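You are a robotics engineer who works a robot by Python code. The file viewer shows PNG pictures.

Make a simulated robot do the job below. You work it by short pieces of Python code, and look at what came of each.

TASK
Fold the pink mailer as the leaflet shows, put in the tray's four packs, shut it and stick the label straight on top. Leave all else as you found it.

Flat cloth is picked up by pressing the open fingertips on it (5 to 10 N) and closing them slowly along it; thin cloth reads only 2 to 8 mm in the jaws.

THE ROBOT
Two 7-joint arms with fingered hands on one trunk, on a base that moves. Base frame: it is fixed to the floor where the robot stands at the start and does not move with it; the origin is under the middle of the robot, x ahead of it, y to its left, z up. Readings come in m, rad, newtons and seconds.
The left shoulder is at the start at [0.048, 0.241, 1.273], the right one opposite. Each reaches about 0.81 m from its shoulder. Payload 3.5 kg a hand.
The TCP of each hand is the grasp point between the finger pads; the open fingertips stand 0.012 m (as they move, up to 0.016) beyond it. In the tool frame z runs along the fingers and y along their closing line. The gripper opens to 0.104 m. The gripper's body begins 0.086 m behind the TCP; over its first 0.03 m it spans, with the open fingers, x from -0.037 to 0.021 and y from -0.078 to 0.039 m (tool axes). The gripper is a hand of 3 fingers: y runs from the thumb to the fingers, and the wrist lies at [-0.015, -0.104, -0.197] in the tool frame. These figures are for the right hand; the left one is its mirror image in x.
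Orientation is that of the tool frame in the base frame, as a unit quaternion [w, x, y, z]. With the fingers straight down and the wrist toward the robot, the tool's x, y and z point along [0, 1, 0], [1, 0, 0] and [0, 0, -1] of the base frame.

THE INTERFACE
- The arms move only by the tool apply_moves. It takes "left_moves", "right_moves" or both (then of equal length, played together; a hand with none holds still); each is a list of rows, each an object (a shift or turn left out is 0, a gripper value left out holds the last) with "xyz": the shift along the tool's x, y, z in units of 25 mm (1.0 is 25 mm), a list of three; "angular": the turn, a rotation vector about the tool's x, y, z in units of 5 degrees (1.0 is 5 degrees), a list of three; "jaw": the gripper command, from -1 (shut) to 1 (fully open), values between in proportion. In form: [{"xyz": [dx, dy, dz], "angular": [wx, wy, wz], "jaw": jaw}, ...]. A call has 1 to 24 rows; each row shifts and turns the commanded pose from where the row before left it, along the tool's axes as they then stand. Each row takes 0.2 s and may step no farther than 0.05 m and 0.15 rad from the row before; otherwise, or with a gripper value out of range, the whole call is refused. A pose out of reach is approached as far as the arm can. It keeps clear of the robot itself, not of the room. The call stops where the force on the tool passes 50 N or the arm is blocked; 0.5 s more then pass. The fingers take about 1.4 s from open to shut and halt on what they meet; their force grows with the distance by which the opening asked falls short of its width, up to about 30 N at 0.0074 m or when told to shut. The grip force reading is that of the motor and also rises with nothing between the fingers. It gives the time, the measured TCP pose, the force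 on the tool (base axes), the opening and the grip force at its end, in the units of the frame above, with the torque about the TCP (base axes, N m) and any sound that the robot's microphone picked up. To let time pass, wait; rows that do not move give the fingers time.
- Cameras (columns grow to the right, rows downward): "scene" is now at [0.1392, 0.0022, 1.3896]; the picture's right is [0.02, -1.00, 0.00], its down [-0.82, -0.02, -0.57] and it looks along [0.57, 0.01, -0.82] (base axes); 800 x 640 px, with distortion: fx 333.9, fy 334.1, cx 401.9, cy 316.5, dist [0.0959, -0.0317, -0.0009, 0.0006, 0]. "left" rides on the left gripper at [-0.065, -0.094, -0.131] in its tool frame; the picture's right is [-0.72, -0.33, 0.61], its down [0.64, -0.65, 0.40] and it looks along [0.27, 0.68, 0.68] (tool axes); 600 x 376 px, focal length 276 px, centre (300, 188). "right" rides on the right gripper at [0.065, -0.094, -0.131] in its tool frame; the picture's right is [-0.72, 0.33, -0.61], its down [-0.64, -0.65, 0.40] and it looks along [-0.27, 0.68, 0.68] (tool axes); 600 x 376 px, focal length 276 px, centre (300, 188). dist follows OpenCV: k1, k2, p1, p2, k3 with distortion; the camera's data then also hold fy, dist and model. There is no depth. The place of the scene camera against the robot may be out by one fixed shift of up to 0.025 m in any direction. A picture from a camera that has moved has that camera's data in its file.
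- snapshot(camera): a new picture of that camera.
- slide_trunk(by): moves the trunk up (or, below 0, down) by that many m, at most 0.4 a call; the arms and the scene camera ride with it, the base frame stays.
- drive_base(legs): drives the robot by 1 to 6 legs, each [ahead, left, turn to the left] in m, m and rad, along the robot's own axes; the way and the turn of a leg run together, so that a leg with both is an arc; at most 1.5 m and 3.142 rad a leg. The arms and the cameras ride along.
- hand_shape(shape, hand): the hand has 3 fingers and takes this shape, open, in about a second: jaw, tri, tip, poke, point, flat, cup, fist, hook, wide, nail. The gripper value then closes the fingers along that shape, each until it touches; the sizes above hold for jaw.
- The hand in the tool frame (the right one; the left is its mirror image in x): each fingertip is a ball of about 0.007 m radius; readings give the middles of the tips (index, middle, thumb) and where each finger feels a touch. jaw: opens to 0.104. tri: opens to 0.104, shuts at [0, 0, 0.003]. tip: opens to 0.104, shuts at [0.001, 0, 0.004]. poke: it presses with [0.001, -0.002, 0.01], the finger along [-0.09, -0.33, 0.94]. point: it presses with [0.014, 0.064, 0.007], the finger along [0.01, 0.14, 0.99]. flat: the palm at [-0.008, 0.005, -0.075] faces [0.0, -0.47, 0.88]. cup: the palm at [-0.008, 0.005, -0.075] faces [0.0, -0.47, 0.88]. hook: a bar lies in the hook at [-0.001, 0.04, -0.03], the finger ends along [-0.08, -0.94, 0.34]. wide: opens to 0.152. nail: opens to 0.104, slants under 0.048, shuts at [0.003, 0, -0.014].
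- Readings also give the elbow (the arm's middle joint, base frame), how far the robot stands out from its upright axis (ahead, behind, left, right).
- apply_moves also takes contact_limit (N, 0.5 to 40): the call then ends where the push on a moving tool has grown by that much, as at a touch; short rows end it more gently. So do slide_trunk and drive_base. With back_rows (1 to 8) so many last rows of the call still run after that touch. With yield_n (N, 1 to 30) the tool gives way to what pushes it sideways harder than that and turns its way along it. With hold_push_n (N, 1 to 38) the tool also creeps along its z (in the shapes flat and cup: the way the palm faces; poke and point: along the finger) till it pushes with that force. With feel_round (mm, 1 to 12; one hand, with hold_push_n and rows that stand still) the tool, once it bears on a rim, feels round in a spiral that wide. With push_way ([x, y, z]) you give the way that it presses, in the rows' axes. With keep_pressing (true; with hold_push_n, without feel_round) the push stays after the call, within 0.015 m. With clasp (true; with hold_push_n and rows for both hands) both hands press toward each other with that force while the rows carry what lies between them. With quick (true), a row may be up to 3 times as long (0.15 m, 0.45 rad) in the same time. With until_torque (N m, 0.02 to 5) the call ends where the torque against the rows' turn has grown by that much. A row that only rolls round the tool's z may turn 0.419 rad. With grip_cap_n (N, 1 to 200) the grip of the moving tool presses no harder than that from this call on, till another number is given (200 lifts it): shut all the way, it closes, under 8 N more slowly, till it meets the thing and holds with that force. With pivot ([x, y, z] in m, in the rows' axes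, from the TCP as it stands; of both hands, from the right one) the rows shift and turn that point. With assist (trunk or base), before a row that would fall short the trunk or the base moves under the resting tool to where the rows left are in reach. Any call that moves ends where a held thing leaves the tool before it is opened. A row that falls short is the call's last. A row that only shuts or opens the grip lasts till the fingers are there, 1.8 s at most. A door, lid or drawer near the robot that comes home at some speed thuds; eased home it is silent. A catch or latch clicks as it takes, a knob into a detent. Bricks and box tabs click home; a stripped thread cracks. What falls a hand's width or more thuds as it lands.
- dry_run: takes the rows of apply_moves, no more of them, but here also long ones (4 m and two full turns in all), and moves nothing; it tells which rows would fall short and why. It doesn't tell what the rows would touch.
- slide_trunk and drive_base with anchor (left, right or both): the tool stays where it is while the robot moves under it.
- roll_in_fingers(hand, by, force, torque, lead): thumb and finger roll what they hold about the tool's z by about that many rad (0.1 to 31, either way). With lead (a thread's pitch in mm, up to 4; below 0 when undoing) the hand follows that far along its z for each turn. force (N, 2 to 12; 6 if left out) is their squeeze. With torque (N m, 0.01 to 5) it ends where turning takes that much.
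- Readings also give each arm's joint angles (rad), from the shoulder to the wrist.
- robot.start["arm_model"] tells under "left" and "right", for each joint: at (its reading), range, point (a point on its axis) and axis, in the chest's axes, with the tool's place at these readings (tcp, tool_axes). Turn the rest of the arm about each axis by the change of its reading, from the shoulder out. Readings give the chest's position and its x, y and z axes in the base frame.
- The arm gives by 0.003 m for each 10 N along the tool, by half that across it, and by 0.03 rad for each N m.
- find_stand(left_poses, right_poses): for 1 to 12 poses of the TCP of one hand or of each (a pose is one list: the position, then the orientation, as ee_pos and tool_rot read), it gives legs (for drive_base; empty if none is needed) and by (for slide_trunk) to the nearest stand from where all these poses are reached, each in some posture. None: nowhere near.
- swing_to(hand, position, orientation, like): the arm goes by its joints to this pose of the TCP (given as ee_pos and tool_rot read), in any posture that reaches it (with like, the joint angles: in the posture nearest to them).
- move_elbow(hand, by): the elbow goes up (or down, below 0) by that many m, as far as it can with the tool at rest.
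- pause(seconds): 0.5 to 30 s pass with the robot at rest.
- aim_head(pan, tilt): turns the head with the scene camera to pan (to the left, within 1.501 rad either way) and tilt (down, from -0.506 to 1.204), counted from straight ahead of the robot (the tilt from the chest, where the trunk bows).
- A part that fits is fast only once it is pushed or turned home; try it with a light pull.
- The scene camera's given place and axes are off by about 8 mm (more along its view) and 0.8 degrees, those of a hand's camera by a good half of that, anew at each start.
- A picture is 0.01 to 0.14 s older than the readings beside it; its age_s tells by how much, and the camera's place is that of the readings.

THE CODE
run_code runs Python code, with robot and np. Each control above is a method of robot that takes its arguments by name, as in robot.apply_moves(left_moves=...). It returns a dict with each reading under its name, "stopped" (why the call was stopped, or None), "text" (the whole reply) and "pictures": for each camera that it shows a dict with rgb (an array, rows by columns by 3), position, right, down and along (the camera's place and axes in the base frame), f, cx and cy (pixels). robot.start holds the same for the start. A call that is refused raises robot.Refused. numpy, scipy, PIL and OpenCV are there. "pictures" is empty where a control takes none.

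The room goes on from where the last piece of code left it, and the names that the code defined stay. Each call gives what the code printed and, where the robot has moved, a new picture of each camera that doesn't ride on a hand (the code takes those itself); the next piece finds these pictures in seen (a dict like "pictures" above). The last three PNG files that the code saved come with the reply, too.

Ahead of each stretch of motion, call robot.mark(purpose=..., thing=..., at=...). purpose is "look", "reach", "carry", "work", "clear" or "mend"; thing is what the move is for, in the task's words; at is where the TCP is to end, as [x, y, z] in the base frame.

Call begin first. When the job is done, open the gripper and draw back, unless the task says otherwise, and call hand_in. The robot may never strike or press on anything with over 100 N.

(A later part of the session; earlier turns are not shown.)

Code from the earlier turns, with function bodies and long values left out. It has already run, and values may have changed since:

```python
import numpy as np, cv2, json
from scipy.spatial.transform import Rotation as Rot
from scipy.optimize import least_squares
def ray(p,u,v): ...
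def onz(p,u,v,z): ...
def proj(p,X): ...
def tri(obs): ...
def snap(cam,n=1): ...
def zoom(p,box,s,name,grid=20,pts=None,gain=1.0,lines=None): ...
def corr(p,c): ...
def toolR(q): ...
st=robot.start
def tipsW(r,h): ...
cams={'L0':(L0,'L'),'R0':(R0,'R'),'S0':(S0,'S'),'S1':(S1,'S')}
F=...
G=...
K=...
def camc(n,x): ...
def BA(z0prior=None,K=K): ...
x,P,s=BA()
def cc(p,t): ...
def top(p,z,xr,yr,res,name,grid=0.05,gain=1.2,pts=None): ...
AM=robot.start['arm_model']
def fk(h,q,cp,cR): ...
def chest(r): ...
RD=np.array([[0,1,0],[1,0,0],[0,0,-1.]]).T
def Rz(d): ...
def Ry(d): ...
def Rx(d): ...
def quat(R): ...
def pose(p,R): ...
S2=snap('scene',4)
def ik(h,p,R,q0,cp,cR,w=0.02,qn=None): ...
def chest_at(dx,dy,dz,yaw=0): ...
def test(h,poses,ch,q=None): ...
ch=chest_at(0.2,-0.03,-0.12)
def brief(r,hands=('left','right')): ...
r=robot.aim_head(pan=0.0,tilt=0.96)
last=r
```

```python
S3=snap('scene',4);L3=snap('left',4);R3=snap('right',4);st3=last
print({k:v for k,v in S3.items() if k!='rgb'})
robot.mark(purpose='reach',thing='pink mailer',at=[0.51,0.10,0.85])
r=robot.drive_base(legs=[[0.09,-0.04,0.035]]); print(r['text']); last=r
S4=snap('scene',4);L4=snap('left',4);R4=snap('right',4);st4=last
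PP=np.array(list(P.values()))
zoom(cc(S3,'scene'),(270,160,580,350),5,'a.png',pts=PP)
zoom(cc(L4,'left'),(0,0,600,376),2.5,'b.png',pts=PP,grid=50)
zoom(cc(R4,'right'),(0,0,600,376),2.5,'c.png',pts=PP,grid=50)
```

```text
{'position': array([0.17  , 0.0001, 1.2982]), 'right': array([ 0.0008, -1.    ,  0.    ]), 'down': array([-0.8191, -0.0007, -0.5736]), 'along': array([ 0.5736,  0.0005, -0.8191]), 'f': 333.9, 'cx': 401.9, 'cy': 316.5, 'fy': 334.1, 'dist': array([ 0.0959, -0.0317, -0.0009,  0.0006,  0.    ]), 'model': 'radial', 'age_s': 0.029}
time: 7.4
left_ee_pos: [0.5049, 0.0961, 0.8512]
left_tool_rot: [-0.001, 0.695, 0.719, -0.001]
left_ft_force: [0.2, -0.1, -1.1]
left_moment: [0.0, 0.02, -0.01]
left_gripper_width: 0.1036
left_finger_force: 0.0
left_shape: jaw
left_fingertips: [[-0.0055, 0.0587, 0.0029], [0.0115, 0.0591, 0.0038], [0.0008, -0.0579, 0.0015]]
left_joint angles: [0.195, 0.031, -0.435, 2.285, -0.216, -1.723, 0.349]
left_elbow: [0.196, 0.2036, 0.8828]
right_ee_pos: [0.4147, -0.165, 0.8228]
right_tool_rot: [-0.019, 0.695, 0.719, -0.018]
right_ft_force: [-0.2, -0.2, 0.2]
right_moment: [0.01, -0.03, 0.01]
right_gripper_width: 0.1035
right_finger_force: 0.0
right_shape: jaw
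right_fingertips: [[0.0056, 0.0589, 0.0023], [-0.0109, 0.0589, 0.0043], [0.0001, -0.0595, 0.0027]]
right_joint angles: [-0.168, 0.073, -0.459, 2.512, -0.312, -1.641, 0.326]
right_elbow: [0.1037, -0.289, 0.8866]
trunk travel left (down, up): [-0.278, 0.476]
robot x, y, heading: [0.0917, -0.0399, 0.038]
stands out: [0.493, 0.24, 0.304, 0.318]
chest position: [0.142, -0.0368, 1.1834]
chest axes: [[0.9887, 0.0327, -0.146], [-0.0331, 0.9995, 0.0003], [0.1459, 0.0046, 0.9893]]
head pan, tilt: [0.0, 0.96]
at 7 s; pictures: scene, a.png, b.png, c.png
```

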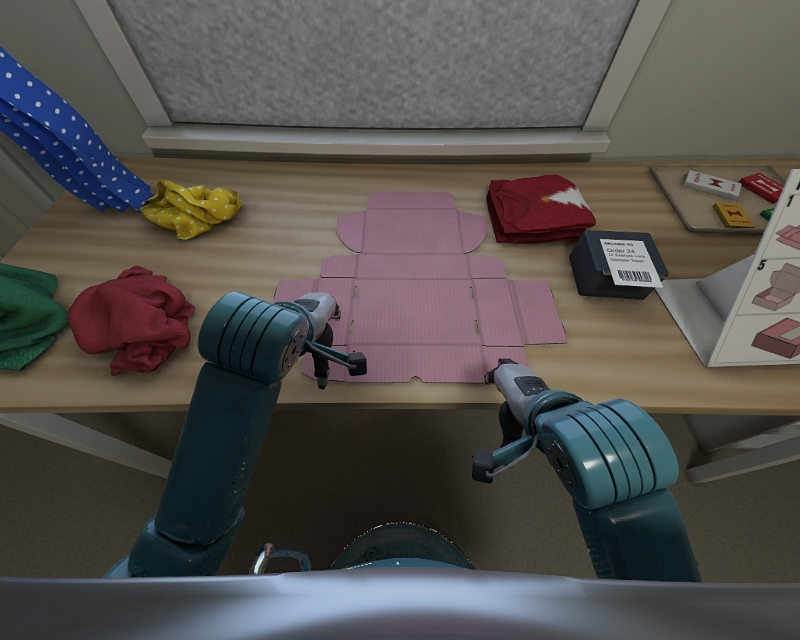

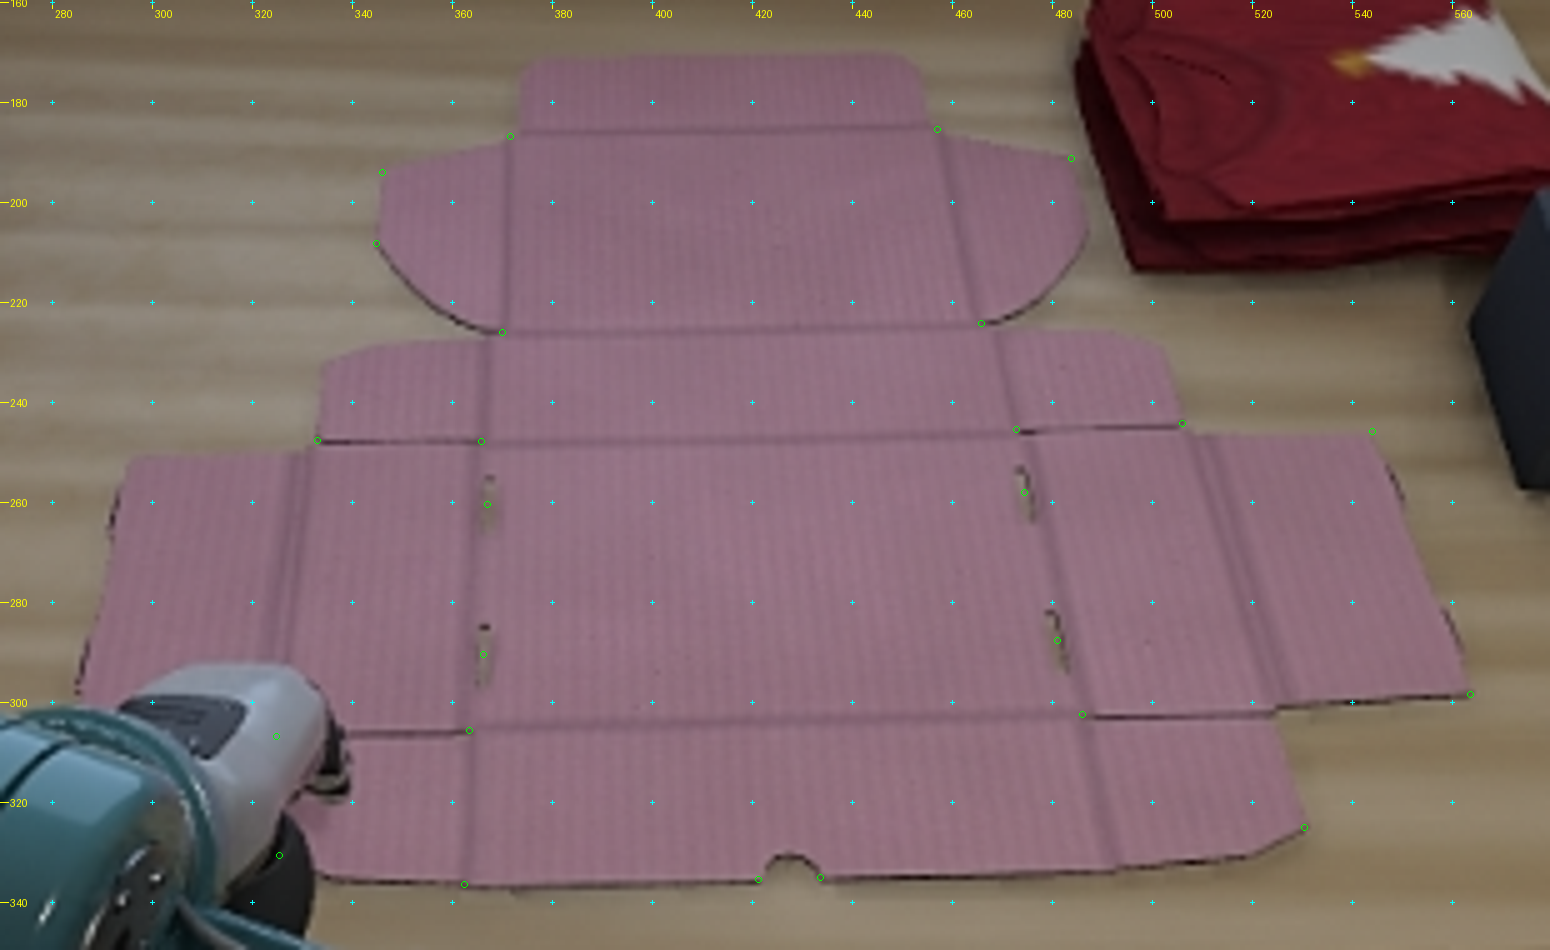

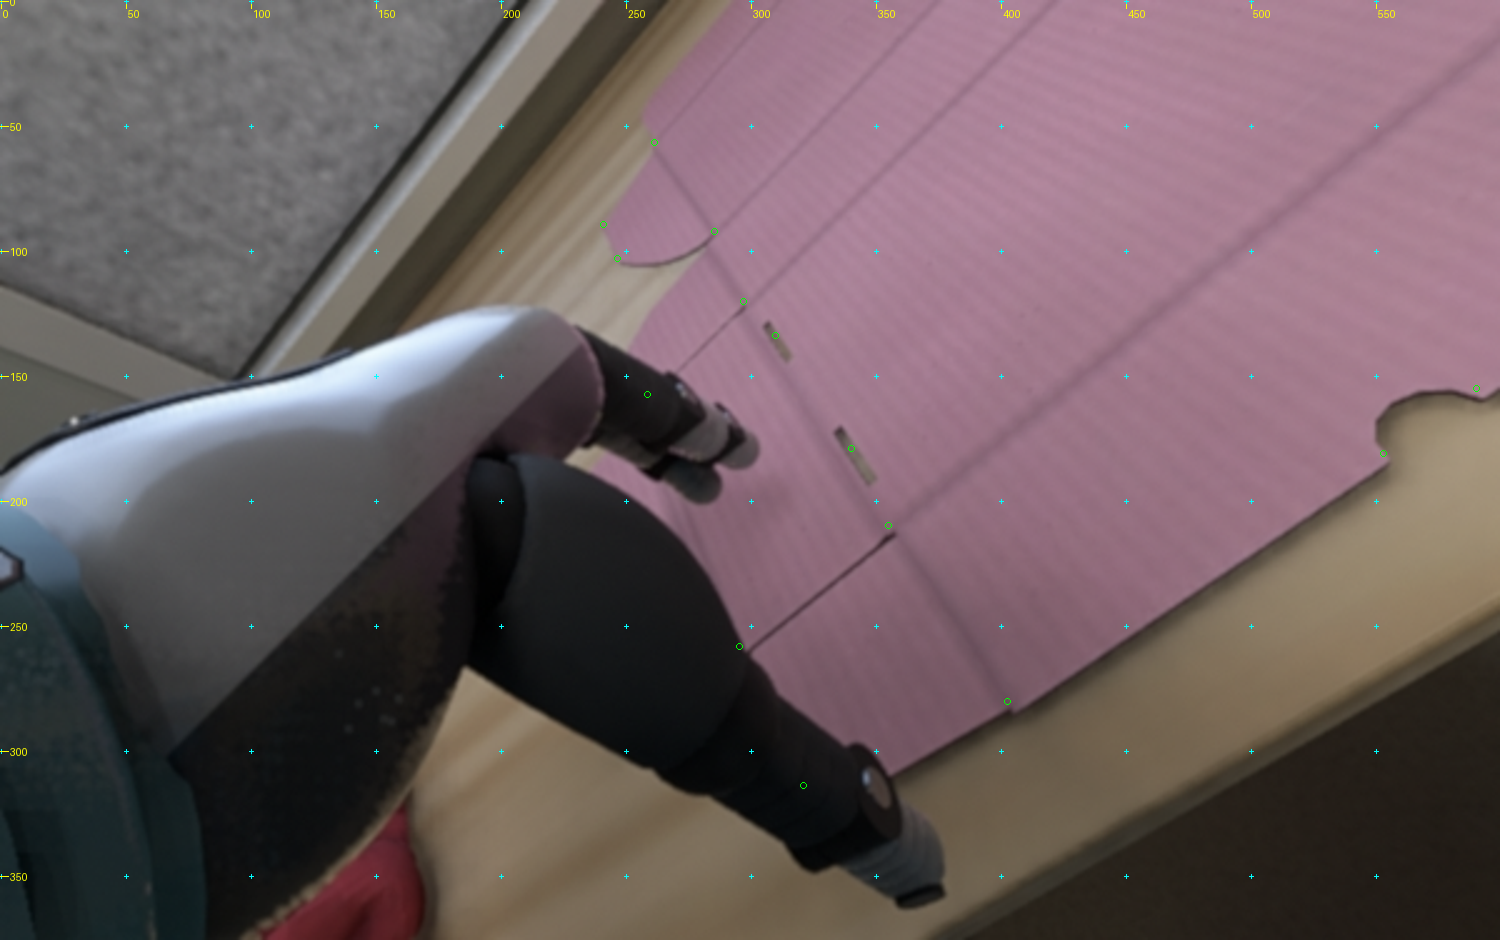

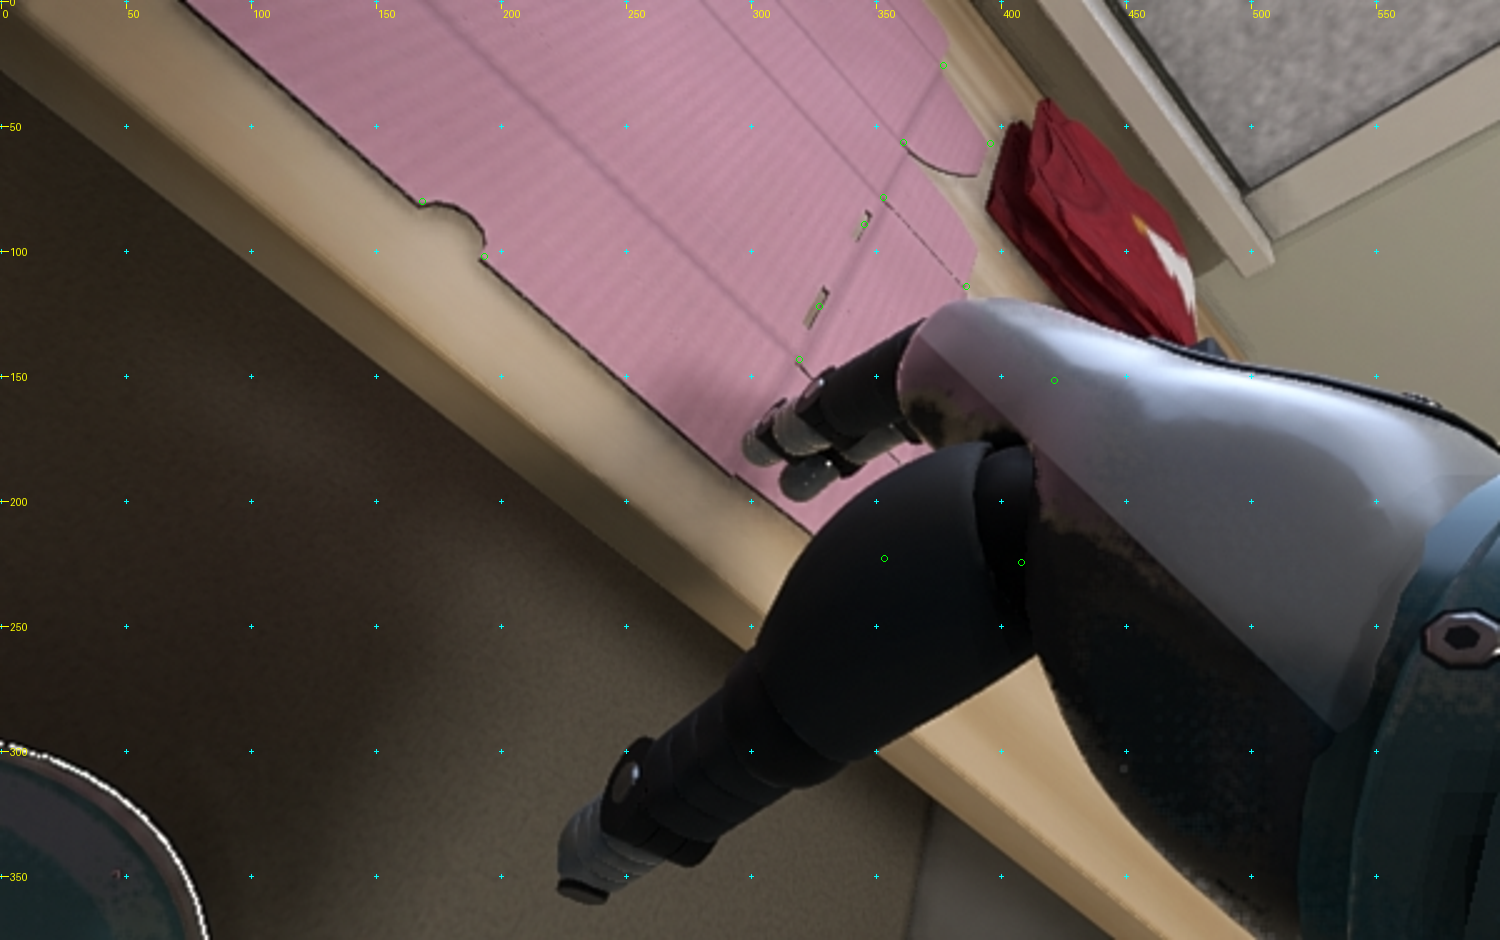

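```python
cams.update(L4=(L4,'L'),R4=(R4,'R'),S3=(S3,'S'))
add={'L4':dict(slotFL=(341.5,181.9),slotBL=(310.3,136.3),FL=(356.7,213.5),BL=(298.3,122),notchL=(554.7,185.9),notchR=(592.7,159.1),fwL=(405.1,284.3),lidL=(285.9,93.9),wingL1=(247.5,105.1)),
'R4':dict(slotFR=(325.9,122.7),slotBR=(344.3,89.9),FR=(318.3,144.3),notchL=(167.1,82.3),notchR=(191.5,103.9),lidR=(360.3,57.5),BR=(352.3,79.1)),
'S3':dict(slotFL=(366.3,290.5),slotBL=(367.1,260.3),slotFR=(481.1,287.7),slotBR=(474.5,258.3),notchL=(422.1,335.3),notchR=(433.5,335.1),iwFR=(563.3,298.7),earFR=(530.7,325.1))}
for n,d in add.items():
    for k,uv in d.items(): (F if k in F else G)[k][n]=uv
x,P,s=BA(); print(s.cost,x[:22])
for k in P: print(k,P[k],round(P[k][2]-x[21],4))
for n,X,uv,sg in K: print(n,proj(camc(n,x),X)[0]-uv)
CAL=x[:21].copy()

from scipy.spatial.transform import Slerp
def cur(h,r=None):
    r=r or last; return np.array(r[h+'_ee_pos'],float),toolR(r[h+'_tool_rot'])
def mkrows(start,poses):
    p0,R0=start; rows=[]
    for w in poses:
        p,R=np.array(w[0],float),w[1]
        row={'xyz':[float(a) for a in R0.T@(p-p0)/0.025],'angular':[float(a) for a in np.degrees(Rot.from_matrix(R0.T@R).as_rotvec())/5]}
        if len(w)>2 and w[2] is not None: row['jaw']=float(np.clip(w[2],-1,1))
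        rows.append(row); p0,R0=p,R
    return rows
def jw(width): return width/0.052-1
def path(start,wps,n=None,vmax=0.04,wmax=0.12,jaw=None,smooth=True):
    """poses along the waypoints, corners rounded, eased at both ends"""
    Ps=[np.array(start[0],float)]+[np.array(w[0],float) for w in wps]; Rs=[start[1]]+[w[1] for w in wps]
    c=[0]
    for i in range(1,len(Ps)):
        c.append(c[-1]+max(np.linalg.norm(Ps[i]-Ps[i-1])/vmax,np.linalg.norm(Rot.from_matrix(Rs[i-1].T@Rs[i]).as_rotvec())/wmax,1e-3))
    c=np.array(c); n=n or max(1,int(np.ceil(c[-1]+(1 if smooth and c[-1]>1.5 else 0))))
    wts=np.ones(n)
    if smooth and n>=3: wts[0]=wts[-1]=0.5
    ts=np.minimum(np.cumsum(wts)/wts.sum()*c[-1],c[-1])
    sl=Slerp(c,Rot.from_matrix(np.array(Rs))); A=np.array(Ps)
    out=[]
    for t in ts:
        out.append([np.array([np.interp(t,c,A[:,k]) for k in range(3)]),sl(t).as_matrix(),jaw])
    return out
def go(left=None,right=None,dry=False,start=None,quiet=False,**kw):
    global last
    a={}; n=max(len(left or []),len(right or []))
    for h,ps in(('left',left),('right',right)):
        if ps:
            ps=list(ps)+[ps[-1]]*(n-len(ps))
            a[h+'_moves']=mkrows((start or {}).get(h) or cur(h),ps)
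    if dry:
        r=robot.dry_run(**a); print(r['text']); return r
    r=robot.apply_moves(**a,**kw); last=r
    if not quiet: brief(r,[h for h in('left','right') if h+'_moves' in a])
    return r
```

```text
48.940915756990506 [-0.0082 -0.0044 -0.0003 -0.0153  0.0045  0.0049  0.0078 -0.0033 -0.0029 -0.0101 -0.0044  0.0003 -0.0029  0.0018 -0.0068 -0.003   0.0061 -0.01
 -0.0099  0.0064  0.0065  0.7811]
slotFL [0.5859 0.0787 0.7811] 0.0
slotBL [0.6694 0.082  0.7811] 0.0
slotFR [ 0.596  -0.1557  0.7811] 0.0
slotBR [ 0.6789 -0.152   0.7811] 0.0
FL [0.5473 0.0818 0.7811] 0.0
FR [ 0.558  -0.1611  0.7811] 0.0
BL [0.7076 0.087  0.7811] 0.0
BR [ 0.7177 -0.1531  0.7811] 0.0
notchL [ 0.4794 -0.031   0.7824] 0.0012
notchR [ 0.4806 -0.0539  0.7822] 0.001
fwL [0.4754 0.0776 0.7839] 0.0027
earFL [0.4849 0.146  0.7887] 0.0075
earFR [ 0.5028 -0.2343  0.7852] 0.004
swFL [0.5424 0.1554 0.7843] 0.0032
swBL [0.7111 0.1607 0.778 ] -0.0031
swBR [ 0.7203 -0.2264  0.7825] 0.0013
iwFR [ 0.5692 -0.3127  0.7807] -0.0004
iwBR [ 0.7033 -0.3016  0.7936] 0.0125
lidL [0.7873 0.0828 0.7749] -0.0063
lidR [ 0.7913 -0.1447  0.7794] -0.0017
tuckL [0.9392 0.0871 0.7743] -0.0069
tuckR [ 0.9362 -0.1354  0.7821] 0.0009
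wingL1 [0.8475 0.1484 0.777 ] -0.0041
wingL2 [0.9058 0.1508 0.7757] -0.0055
wingR2 [ 0.915  -0.2017  0.7804] -0.0007
L0 [-0.784   0.8652]
L0 [-0.6659  1.0682]
L0 [-4.1912  0.2012]
R0 [2.4351 0.7004]
R0 [0.6873 1.1821]
R0 [ 2.1636 -0.0443]
S1 [-1.6551  0.6006]
S1 [-0.1447  0.3905]
S0 [-0.0513 -3.7928]
at 7 s; pictures: none, as the robot has not moved
```

```python
BC=np.array([0.6327,-0.0368,0.780]); BY=2.35
def B(u,v,w=0.): return BC+Rz(BY)@np.array([u,v,w])
def toB(X): return Rz(BY).T@(np.array(X)-BC)
def O(yaw=0,lean=0,roll=0): return Rz(BY+yaw)@Ry(-lean)@Rx(roll)@RD
robot.mark(purpose='reach',thing='pink mailer',at=[float(a) for a in B(0,-0.09,0.012)])
r=robot.hand_shape(shape='poke',hand='right'); last=r
r=robot.hand_shape(shape='nail',hand='left'); last=r; print(r['text'])
POKE={'right':np.array([0.001,-0.002,0.01]),'left':np.array([-0.001,-0.002,0.01])}
Rh=O(78,19)
pr=path(cur('right'),[(B(-0.10,-0.11,0.065),O(40,10)),(B(0,-0.09,0.025)-Rh@POKE['right'],Rh)])
pl=path(cur('left'),[(B(-0.145,0.035,0.035),O(0))],n=len(pr),jaw=jw(0.036))
print(len(pr)); go(left=pl,right=pr,dry=True)
```

```text
time: 9.9
left_ee_pos: [0.5049, 0.0962, 0.8514]
left_tool_rot: [0.0, 0.695, 0.719, -0.001]
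left_ft_force: [0.3, 0.0, 0.1]
left_moment: [0.02, 0.01, -0.02]
left_gripper_width: 0.0979
left_finger_force: 0.1
left_shape: nail
left_fingertips: [[-0.0004, 0.0575, 0.0023], [0.0095, -0.003, -0.0452], [0.0008, -0.0579, 0.0015]]
left_joint angles: [0.195, 0.031, -0.435, 2.285, -0.216, -1.723, 0.349]
left_elbow: [0.1975, 0.202, 0.8799]
right_ee_pos: [0.4148, -0.165, 0.823]
right_tool_rot: [-0.019, 0.695, 0.719, -0.019]
right_ft_force: [-0.5, 0.5, -0.5]
right_moment: [-0.03, 0.02, 0.03]
right_gripper_width: 0.0
right_finger_force: 0.0
right_shape: poke
right_fingertips: [[0.0022, -0.0008, 0.0034], [-0.0094, -0.0047, -0.0468], [0.0059, -0.003, -0.0411]]
right_joint angles: [-0.168, 0.073, -0.459, 2.512, -0.312, -1.641, 0.326]
right_elbow: [0.1037, -0.289, 0.8866]
trunk travel left (down, up): [-0.278, 0.476]
robot x, y, heading: [0.0922, -0.0401, 0.038]
stands out: [0.484, 0.24, 0.304, 0.318]
chest position: [0.1419, -0.0368, 1.1834]
chest axes: [[0.9888, 0.0328, -0.1455], [-0.0331, 0.9995, 0.0], [0.1454, 0.0048, 0.9894]]
head pan, tilt: [0.0, 0.96]
13
every row is in reach
left fingertips at the last pose, as now bent (base frame): [[0.543, -0.005, 0.813], [0.481, 0.002, 0.862], [0.425, -0.009, 0.813]]
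right fingertips at the last pose, as now bent (base frame): [[0.635, -0.126, 0.812], [0.643, -0.147, 0.859], [0.628, -0.142, 0.853]]
at 10 s; pictures: scene
```

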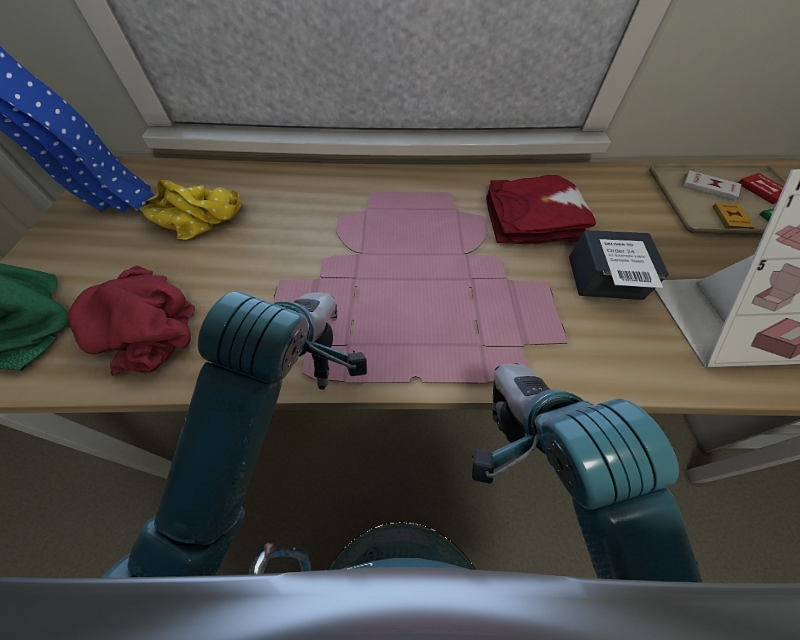

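```python
r=go(left=pl,right=pr)
print(r['left_fingertips'],r['right_fingertips']); print('L target',pl[-1][0],quat(pl[-1][1]),'R target',pr[-1][0],quat(pr[-1][1]))
S5=snap('scene',4);L5=snap('left',4);R5=snap('right',4);st5=last
PP=np.array(list(P.values()))
zoom(cc(L5,'left'),(0,0,600,376),2.5,'b.png',pts=np.r_[PP,tipsW(r,'left'),tipsW(r,'right')],grid=50)
zoom(cc(R5,'right'),(0,0,600,376),2.5,'c.png',pts=np.r_[PP,tipsW(r,'left'),tipsW(r,'right')],grid=50)
zoom(cc(S5,'scene'),(300,240,560,440),5,'a.png',pts=np.r_[PP,tipsW(r,'left'),tipsW(r,'right')])
```

```text
t 15.4 stopped: None
left [ 0.4835 -0.0069  0.8139] [-0.002, 0.693, 0.721, 0.0] F [0.6, 1.0, 0.2] M [0.01, 0.01, -0.01] w 0.0367 gf 0.1 q [0.253, -0.01, -0.806, 2.07, -0.391, -1.682, 0.691]
right [ 0.6362 -0.1287  0.8145] [0.015, 0.084, 0.983, 0.165] F [0.1, 0.0, 0.0] M [0.01, -0.03, -0.03] w 0.0 gf 0.0 q [0.726, 0.353, -0.428, 1.271, 1.403, -1.258, -1.182]
  * left joints allow a turn about the tool's z of [4.538, -0.175]
  * right joints allow a turn about the tool's z of [2.269, -1.047]
[[-0.0021, 0.0248, -0.0137], [0.0089, -0.0034, -0.0465], [-0.0023, -0.0258, -0.0145]] [[0.0022, -0.0008, 0.0034], [-0.0094, -0.0047, -0.0468], [0.0059, -0.003, -0.0411]]
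L target [ 0.4864 -0.0078  0.815 ] [6.098637220230964e-20, 0.6924580352830253, 0.7214581549694844, 0.0] R target [ 0.6371 -0.1282  0.8151] [0.013882589423375054, 0.08295908316225999, 0.9827904549396762, 0.1644627189099207]
at 15 s; pictures: scene, b.png, c.png, a.png
```

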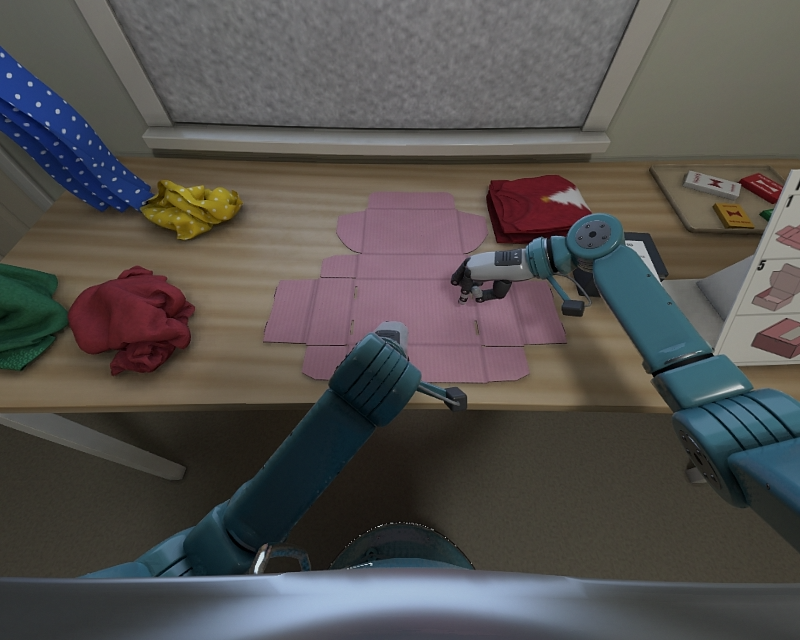

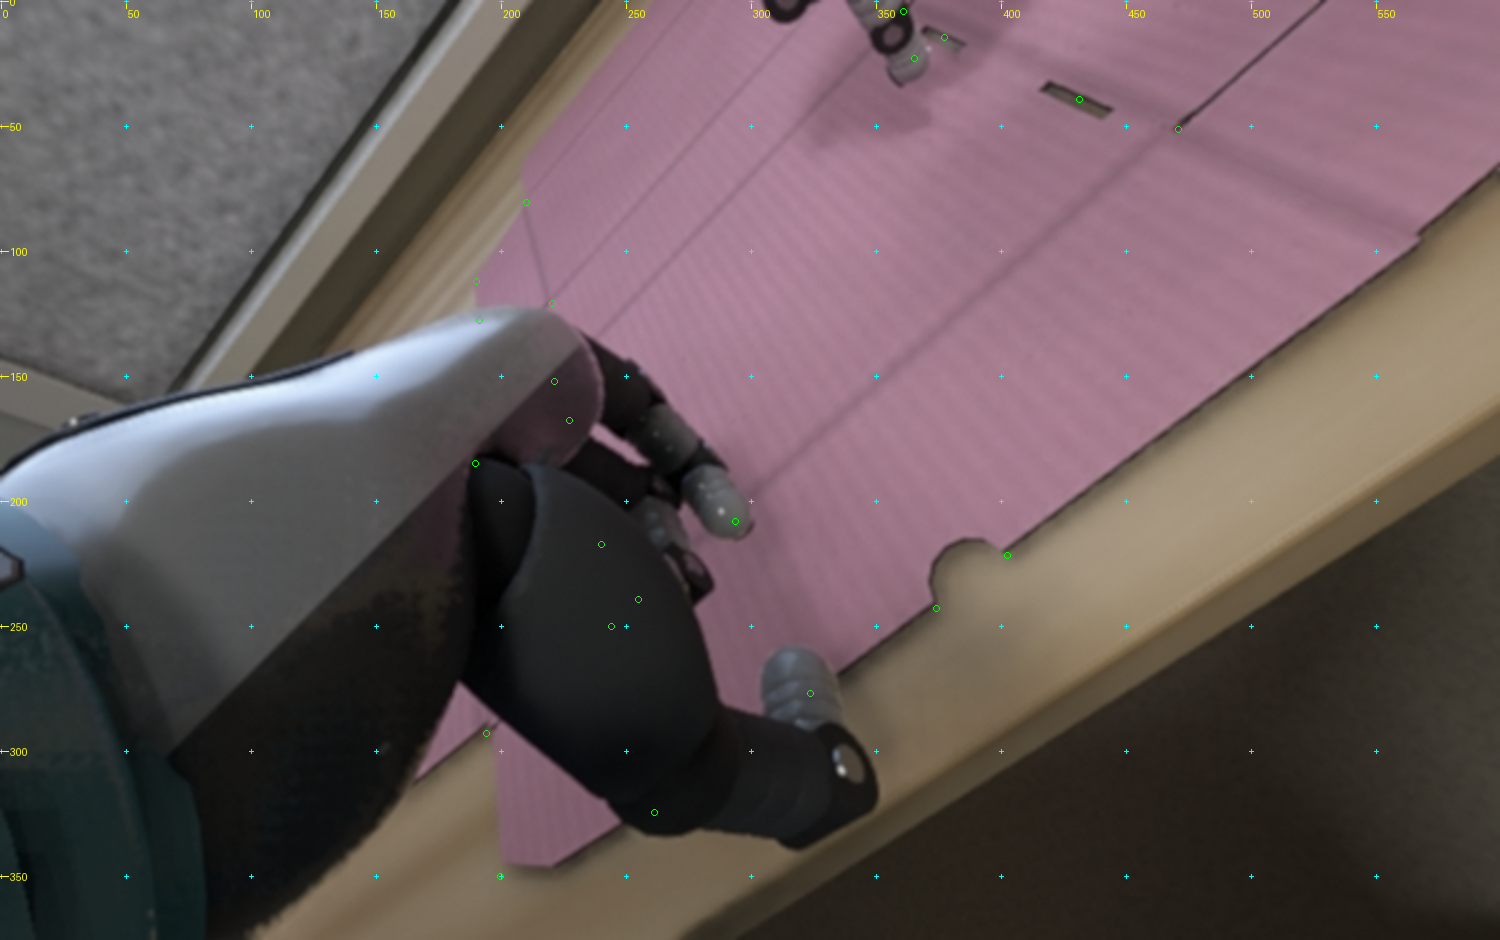

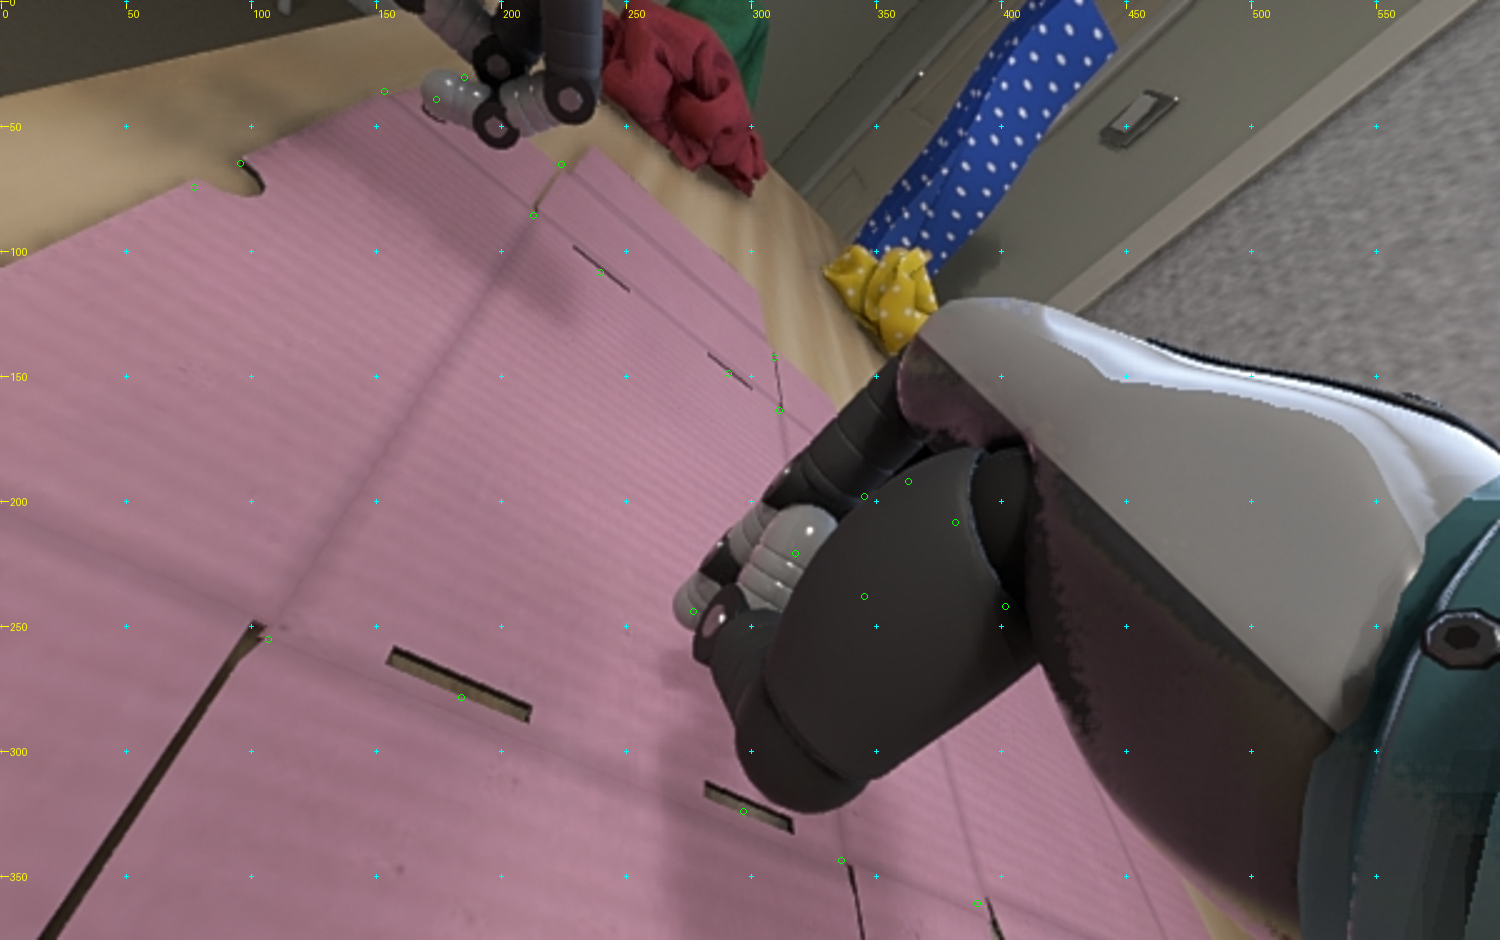

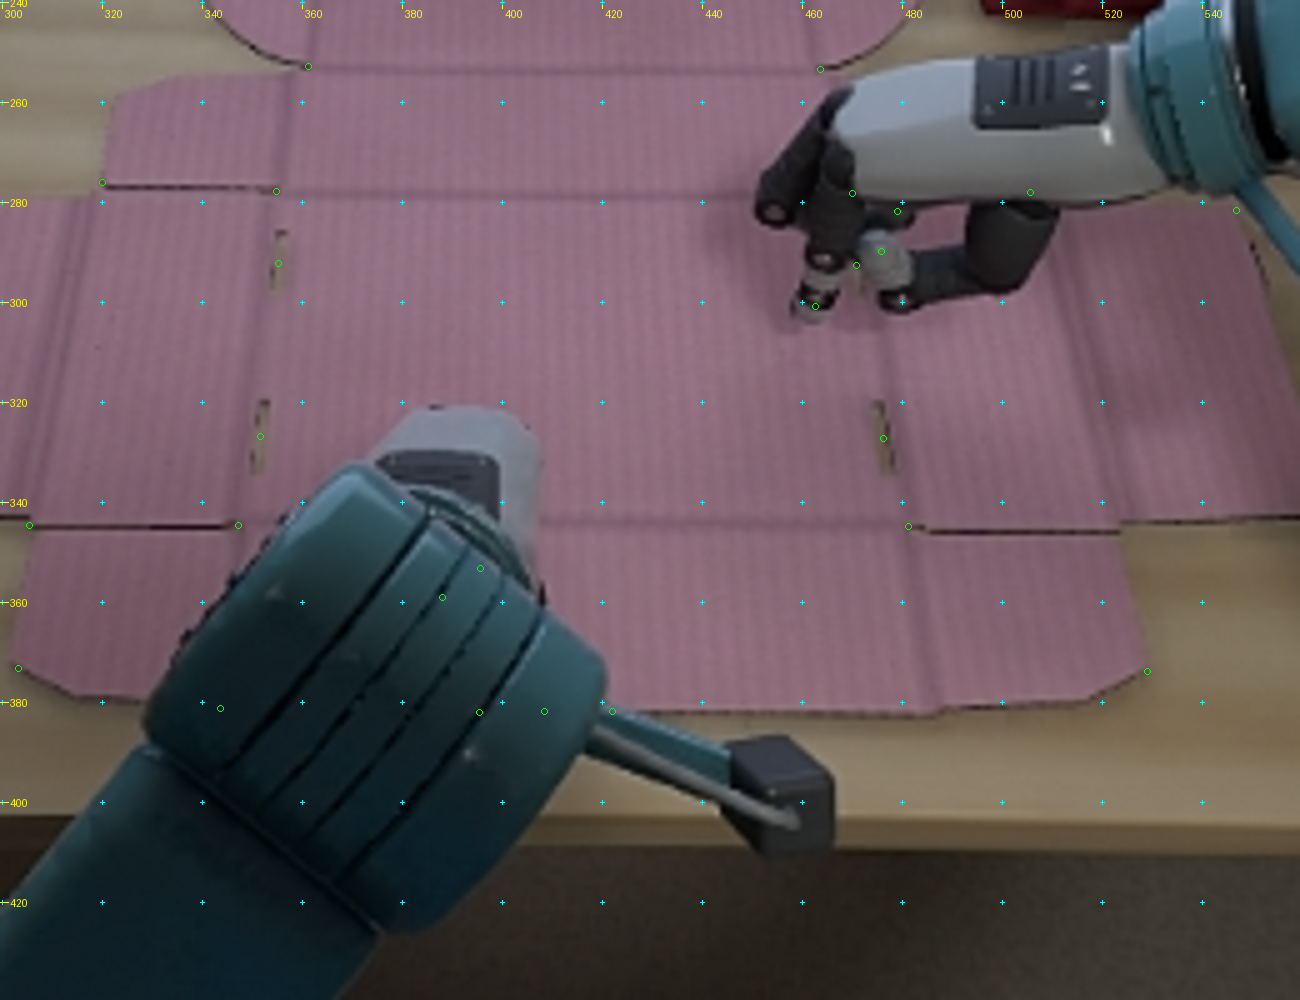

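```python
robot.mark(purpose='work',thing='pink mailer: hold the floor down',at=[float(a) for a in B(0,-0.09,0.011)])
p,R=cur('right')
ps=path((p,R),[(p+[0,0,-0.016],R)],n=3); ps+=[ps[-1]]*7
r=go(right=ps,hold_push_n=8,keep_pressing=True)
print(r['text'])
p,R=cur('right'); print('tip',tipsW(r,'right')[0],'press pt',p+R@POKE['right'])
```

```text
t 17.6 stopped: None
right [ 0.6373 -0.1281  0.7919] [0.015, 0.083, 0.982, 0.166] F [-3.7, -2.9, 9.2] M [0.03, 0.1, 0.02] w 0.0 gf 0.3 q [0.717, 0.332, -0.428, 1.194, 1.41, -1.234, -1.258]
  * left_mean force [-0.11, -0.2, 0.06]
  * right_mean force [-2.5, -1.17, 9.16]
  * right_still pressing with 8
  * right_touch [[0.0056, 0.0017, 0.0107], None, None]
  * right joints allow a turn about the tool's z of [1.92, -0.873]
time: 17.6
left_ee_pos: [0.4831, -0.0069, 0.8142]
left_tool_rot: [-0.002, 0.693, 0.721, 0.0]
left_ft_force: [0.9, 0.6, -0.2]
left_mean force: [-0.11, -0.2, 0.06]
left_moment: [0.02, -0.01, 0.01]
left_gripper_width: 0.0367
left_finger_force: 0.1
left_shape: nail
left_fingertips: [[-0.0021, 0.0248, -0.0137], [0.0089, -0.0034, -0.0465], [-0.0023, -0.0258, -0.0145]]
left_joint angles: [0.253, -0.009, -0.806, 2.07, -0.391, -1.682, 0.691]
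left_elbow: [0.2104, 0.1821, 0.884]
right_ee_pos: [0.6373, -0.1281, 0.7919]
right_tool_rot: [0.015, 0.083, 0.982, 0.166]
right_ft_force: [-3.7, -2.9, 9.2]
right_mean force: [-2.5, -1.17, 9.16]
right_still pressing with: 8
right_moment: [0.03, 0.1, 0.02]
right_gripper_width: 0.0
right_finger_force: 0.3
right_shape: poke
right_fingertips: [[0.0027, 0.0001, 0.0034], [-0.0094, -0.0047, -0.0468], [0.0059, -0.003, -0.0411]]
right_touch: [[0.0056, 0.0017, 0.0107], -, -]
right_joint angles: [0.717, 0.332, -0.428, 1.194, 1.41, -1.234, -1.258]
right_elbow: [0.3523, -0.3586, 0.9528]
right joints allow a turn about the tool's z of: [1.92, -0.873]
trunk travel left (down, up): [-0.278, 0.476]
robot x, y, heading: [0.0922, -0.0401, 0.038]
stands out: [0.576, 0.24, 0.305, 0.396]
chest position: [0.1441, -0.0378, 1.1841]
chest axes: [[0.989, 0.0327, -0.1445], [-0.033, 0.9995, 0.0001], [0.1444, 0.0047, 0.9895]]
head pan, tilt: [0.0, 0.96]
tip [ 0.6348 -0.1265  0.7887] press pt [ 0.6366 -0.1266  0.7818]
at 18 s; pictures: scene
```

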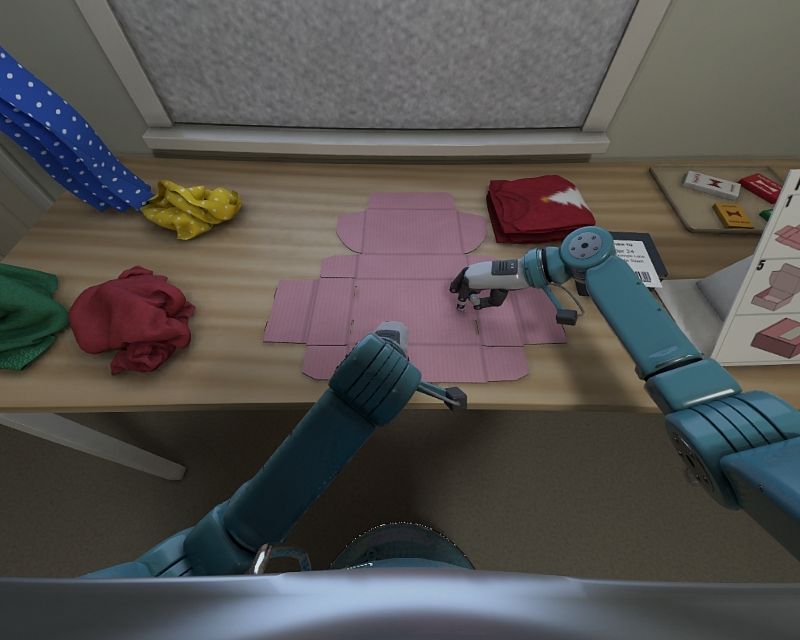

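```python
robot.mark(purpose='reach',thing='pink mailer: front wall',at=[float(a) for a in B(-0.145,0.035,-0.004)])
Rl=O(0,4)
ps=path(cur('left'),[(B(-0.145,0.035,0.002),Rl)],n=3); ps+=[ps[-1]]*5
r=go(left=ps,hold_push_n=2.5)
print(r['left_fingertips'],tipsW(r,'left'))
L6=snap('left',4);R6=snap('right',4)
zoom(cc(L6,'left'),(220,150,460,376),5,'b.png',pts=np.r_[tipsW(r,'left')])
zoom(cc(R6,'right'),(40,0,300,130),6,'c.png',pts=np.r_[tipsW(r,'left')],gain=1.3)
```

```text
t 19.8 stopped: None
left [ 0.4889 -0.0081  0.7753] [0.028, 0.691, 0.722, 0.026] F [-0.3, 0.2, 1.4] M [0.03, 0.01, -0.01] w 0.0367 gf 0.1 q [0.19, 0.047, -0.841, 1.981, -0.463, -1.477, 0.792]
  * left_mean force [0.02, -0.07, 0.56]
  * left_touch [[-0.0046, 0.0222, -0.0057], None, [0.0017, -0.0281, -0.0074]]
  * right_mean force [-1.44, -2.09, 7.7]
  * right_still pressing with 8
  * right_touch [[0.0037, 0.0037, 0.0107], None, None]
  * left joints allow a turn about the tool's z of [4.538, -0.175]
[[-0.0021, 0.0248, -0.0137], [0.0089, -0.0034, -0.0465], [-0.0023, -0.0258, -0.0145]] [[ 0.5126 -0.0091  0.7909]
 [ 0.4816  0.0007  0.8214]
 [ 0.4622 -0.0115  0.7878]]
at 20 s; pictures: scene, b.png, c.png
```

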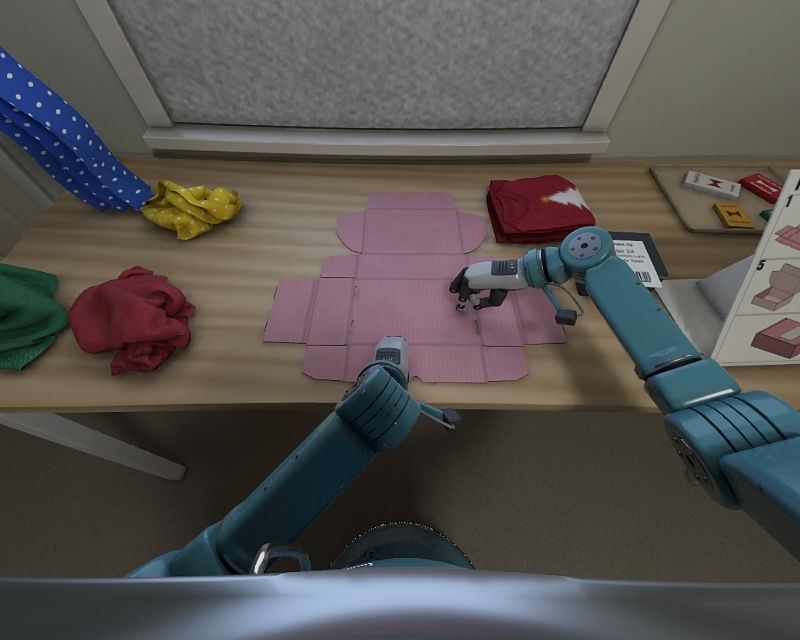

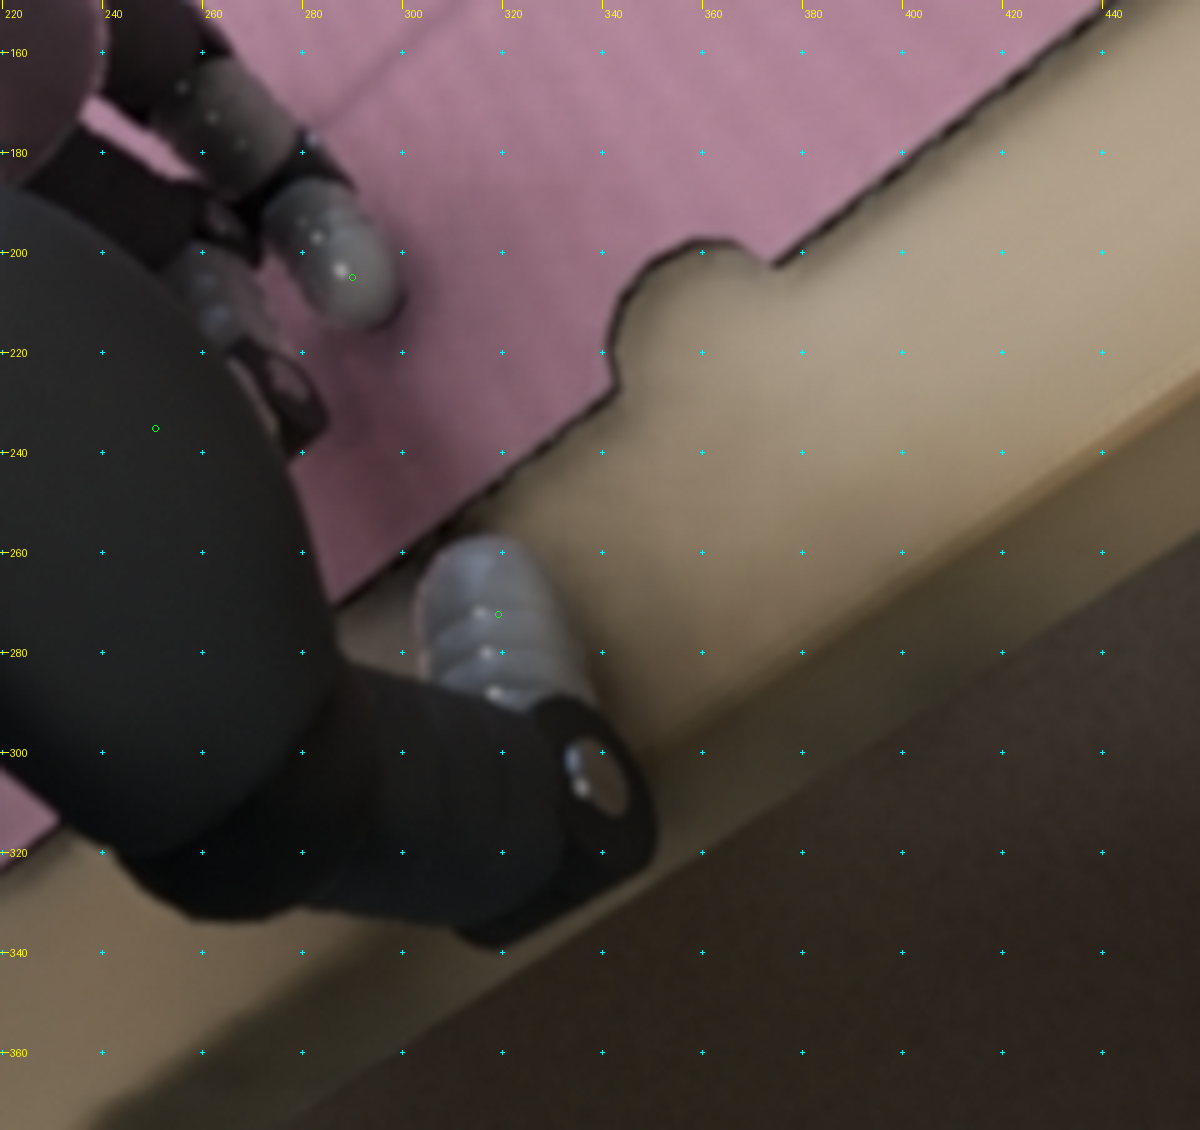

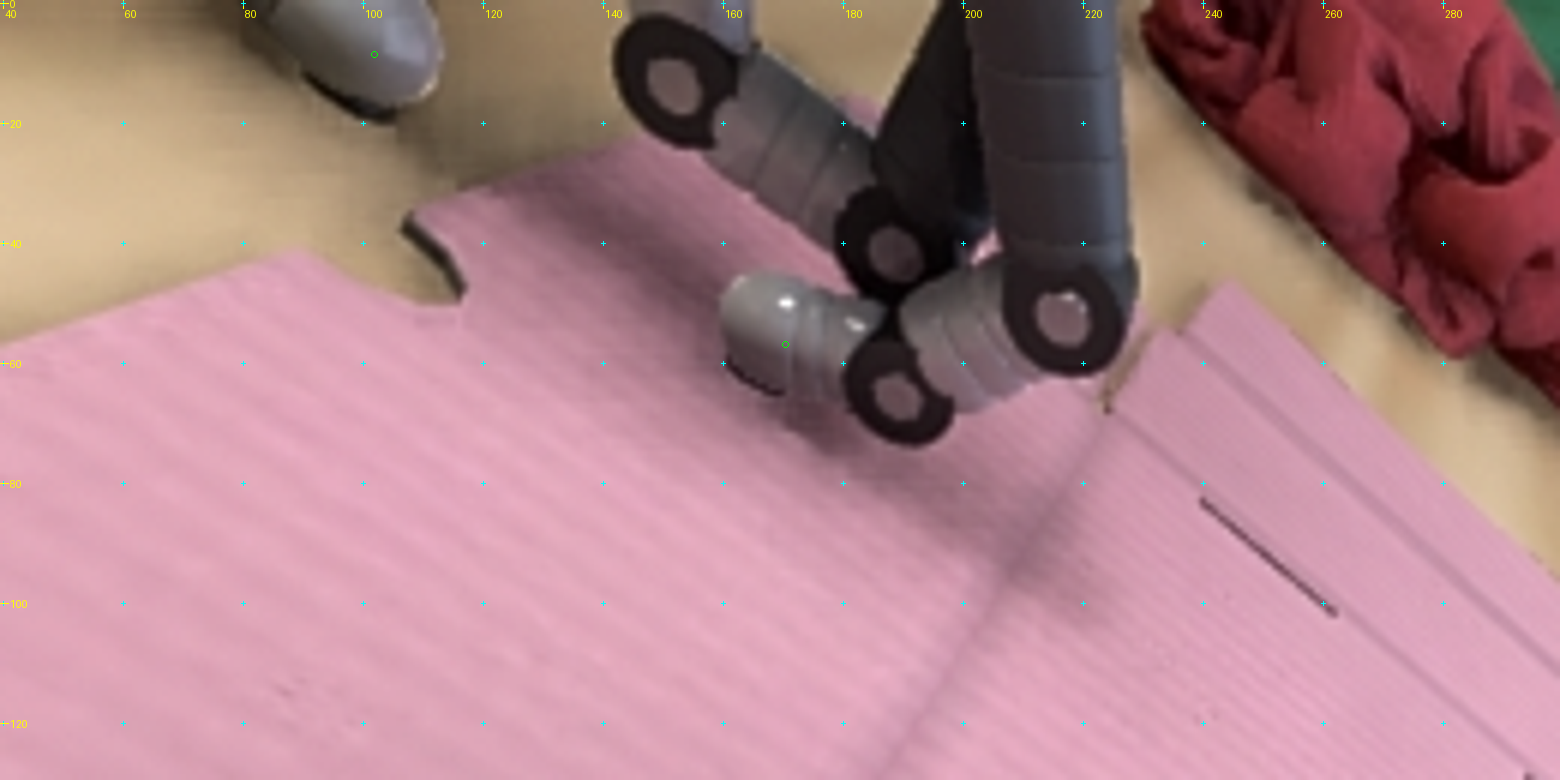

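```python
robot.mark(purpose='work',thing='pink mailer: front wall',at=[float(a) for a in B(-0.128,0.035,-0.004)])
p,R=cur('left')
ps=path((p,R),[(p+Rz(BY)@[0.017,0,-0.0003],R)],n=6,smooth=False)
r=go(left=ps,contact_limit=4)
print(r['left_fingertips'],tipsW(r,'left'))
L6=snap('left',4);R6=snap('right',4)
zoom(cc(L6,'left'),(220,150,460,376),5,'b.png',pts=np.r_[tipsW(r,'left')])
zoom(cc(R6,'right'),(40,0,300,130),6,'c.png',pts=np.r_[tipsW(r,'left')],gain=1.3)
```

```text
t 21.8 stopped: stopped in row 6 (left hand): the force on the tool changed by as much as was asked; the commanded pose now lies on the row's line, as far along as the tool got
left [ 0.504  -0.0075  0.7757] [0.027, 0.691, 0.722, 0.026] F [-2.2, 0.2, -1.0] M [-0.01, -0.02, 0.0] w 0.0364 gf 0.1 q [0.264, 0.075, -0.859, 1.946, -0.403, -1.487, 0.833]
  * left_touch [None, None, [0.002, -0.0212, -0.0071]]
  * right_still pressing with 8
  * right_touch [[0.0041, 0.0045, 0.0112], None, None]
  * left joints allow a turn about the tool's z of [4.363, -0.349]
  * stopped in row 6 (left hand) the force on the tool changed by as much as was asked; the commanded pose now lies on the row's line, as far along as the tool got
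[[-0.0021, 0.0248, -0.0137], [0.0089, -0.0034, -0.0465], [-0.0005, -0.0276, -0.015]] [[ 0.5278 -0.0085  0.7912]
 [ 0.4967  0.0012  0.8218]
 [ 0.4754 -0.0092  0.7886]]
at 22 s; pictures: scene, b.png, c.png
```

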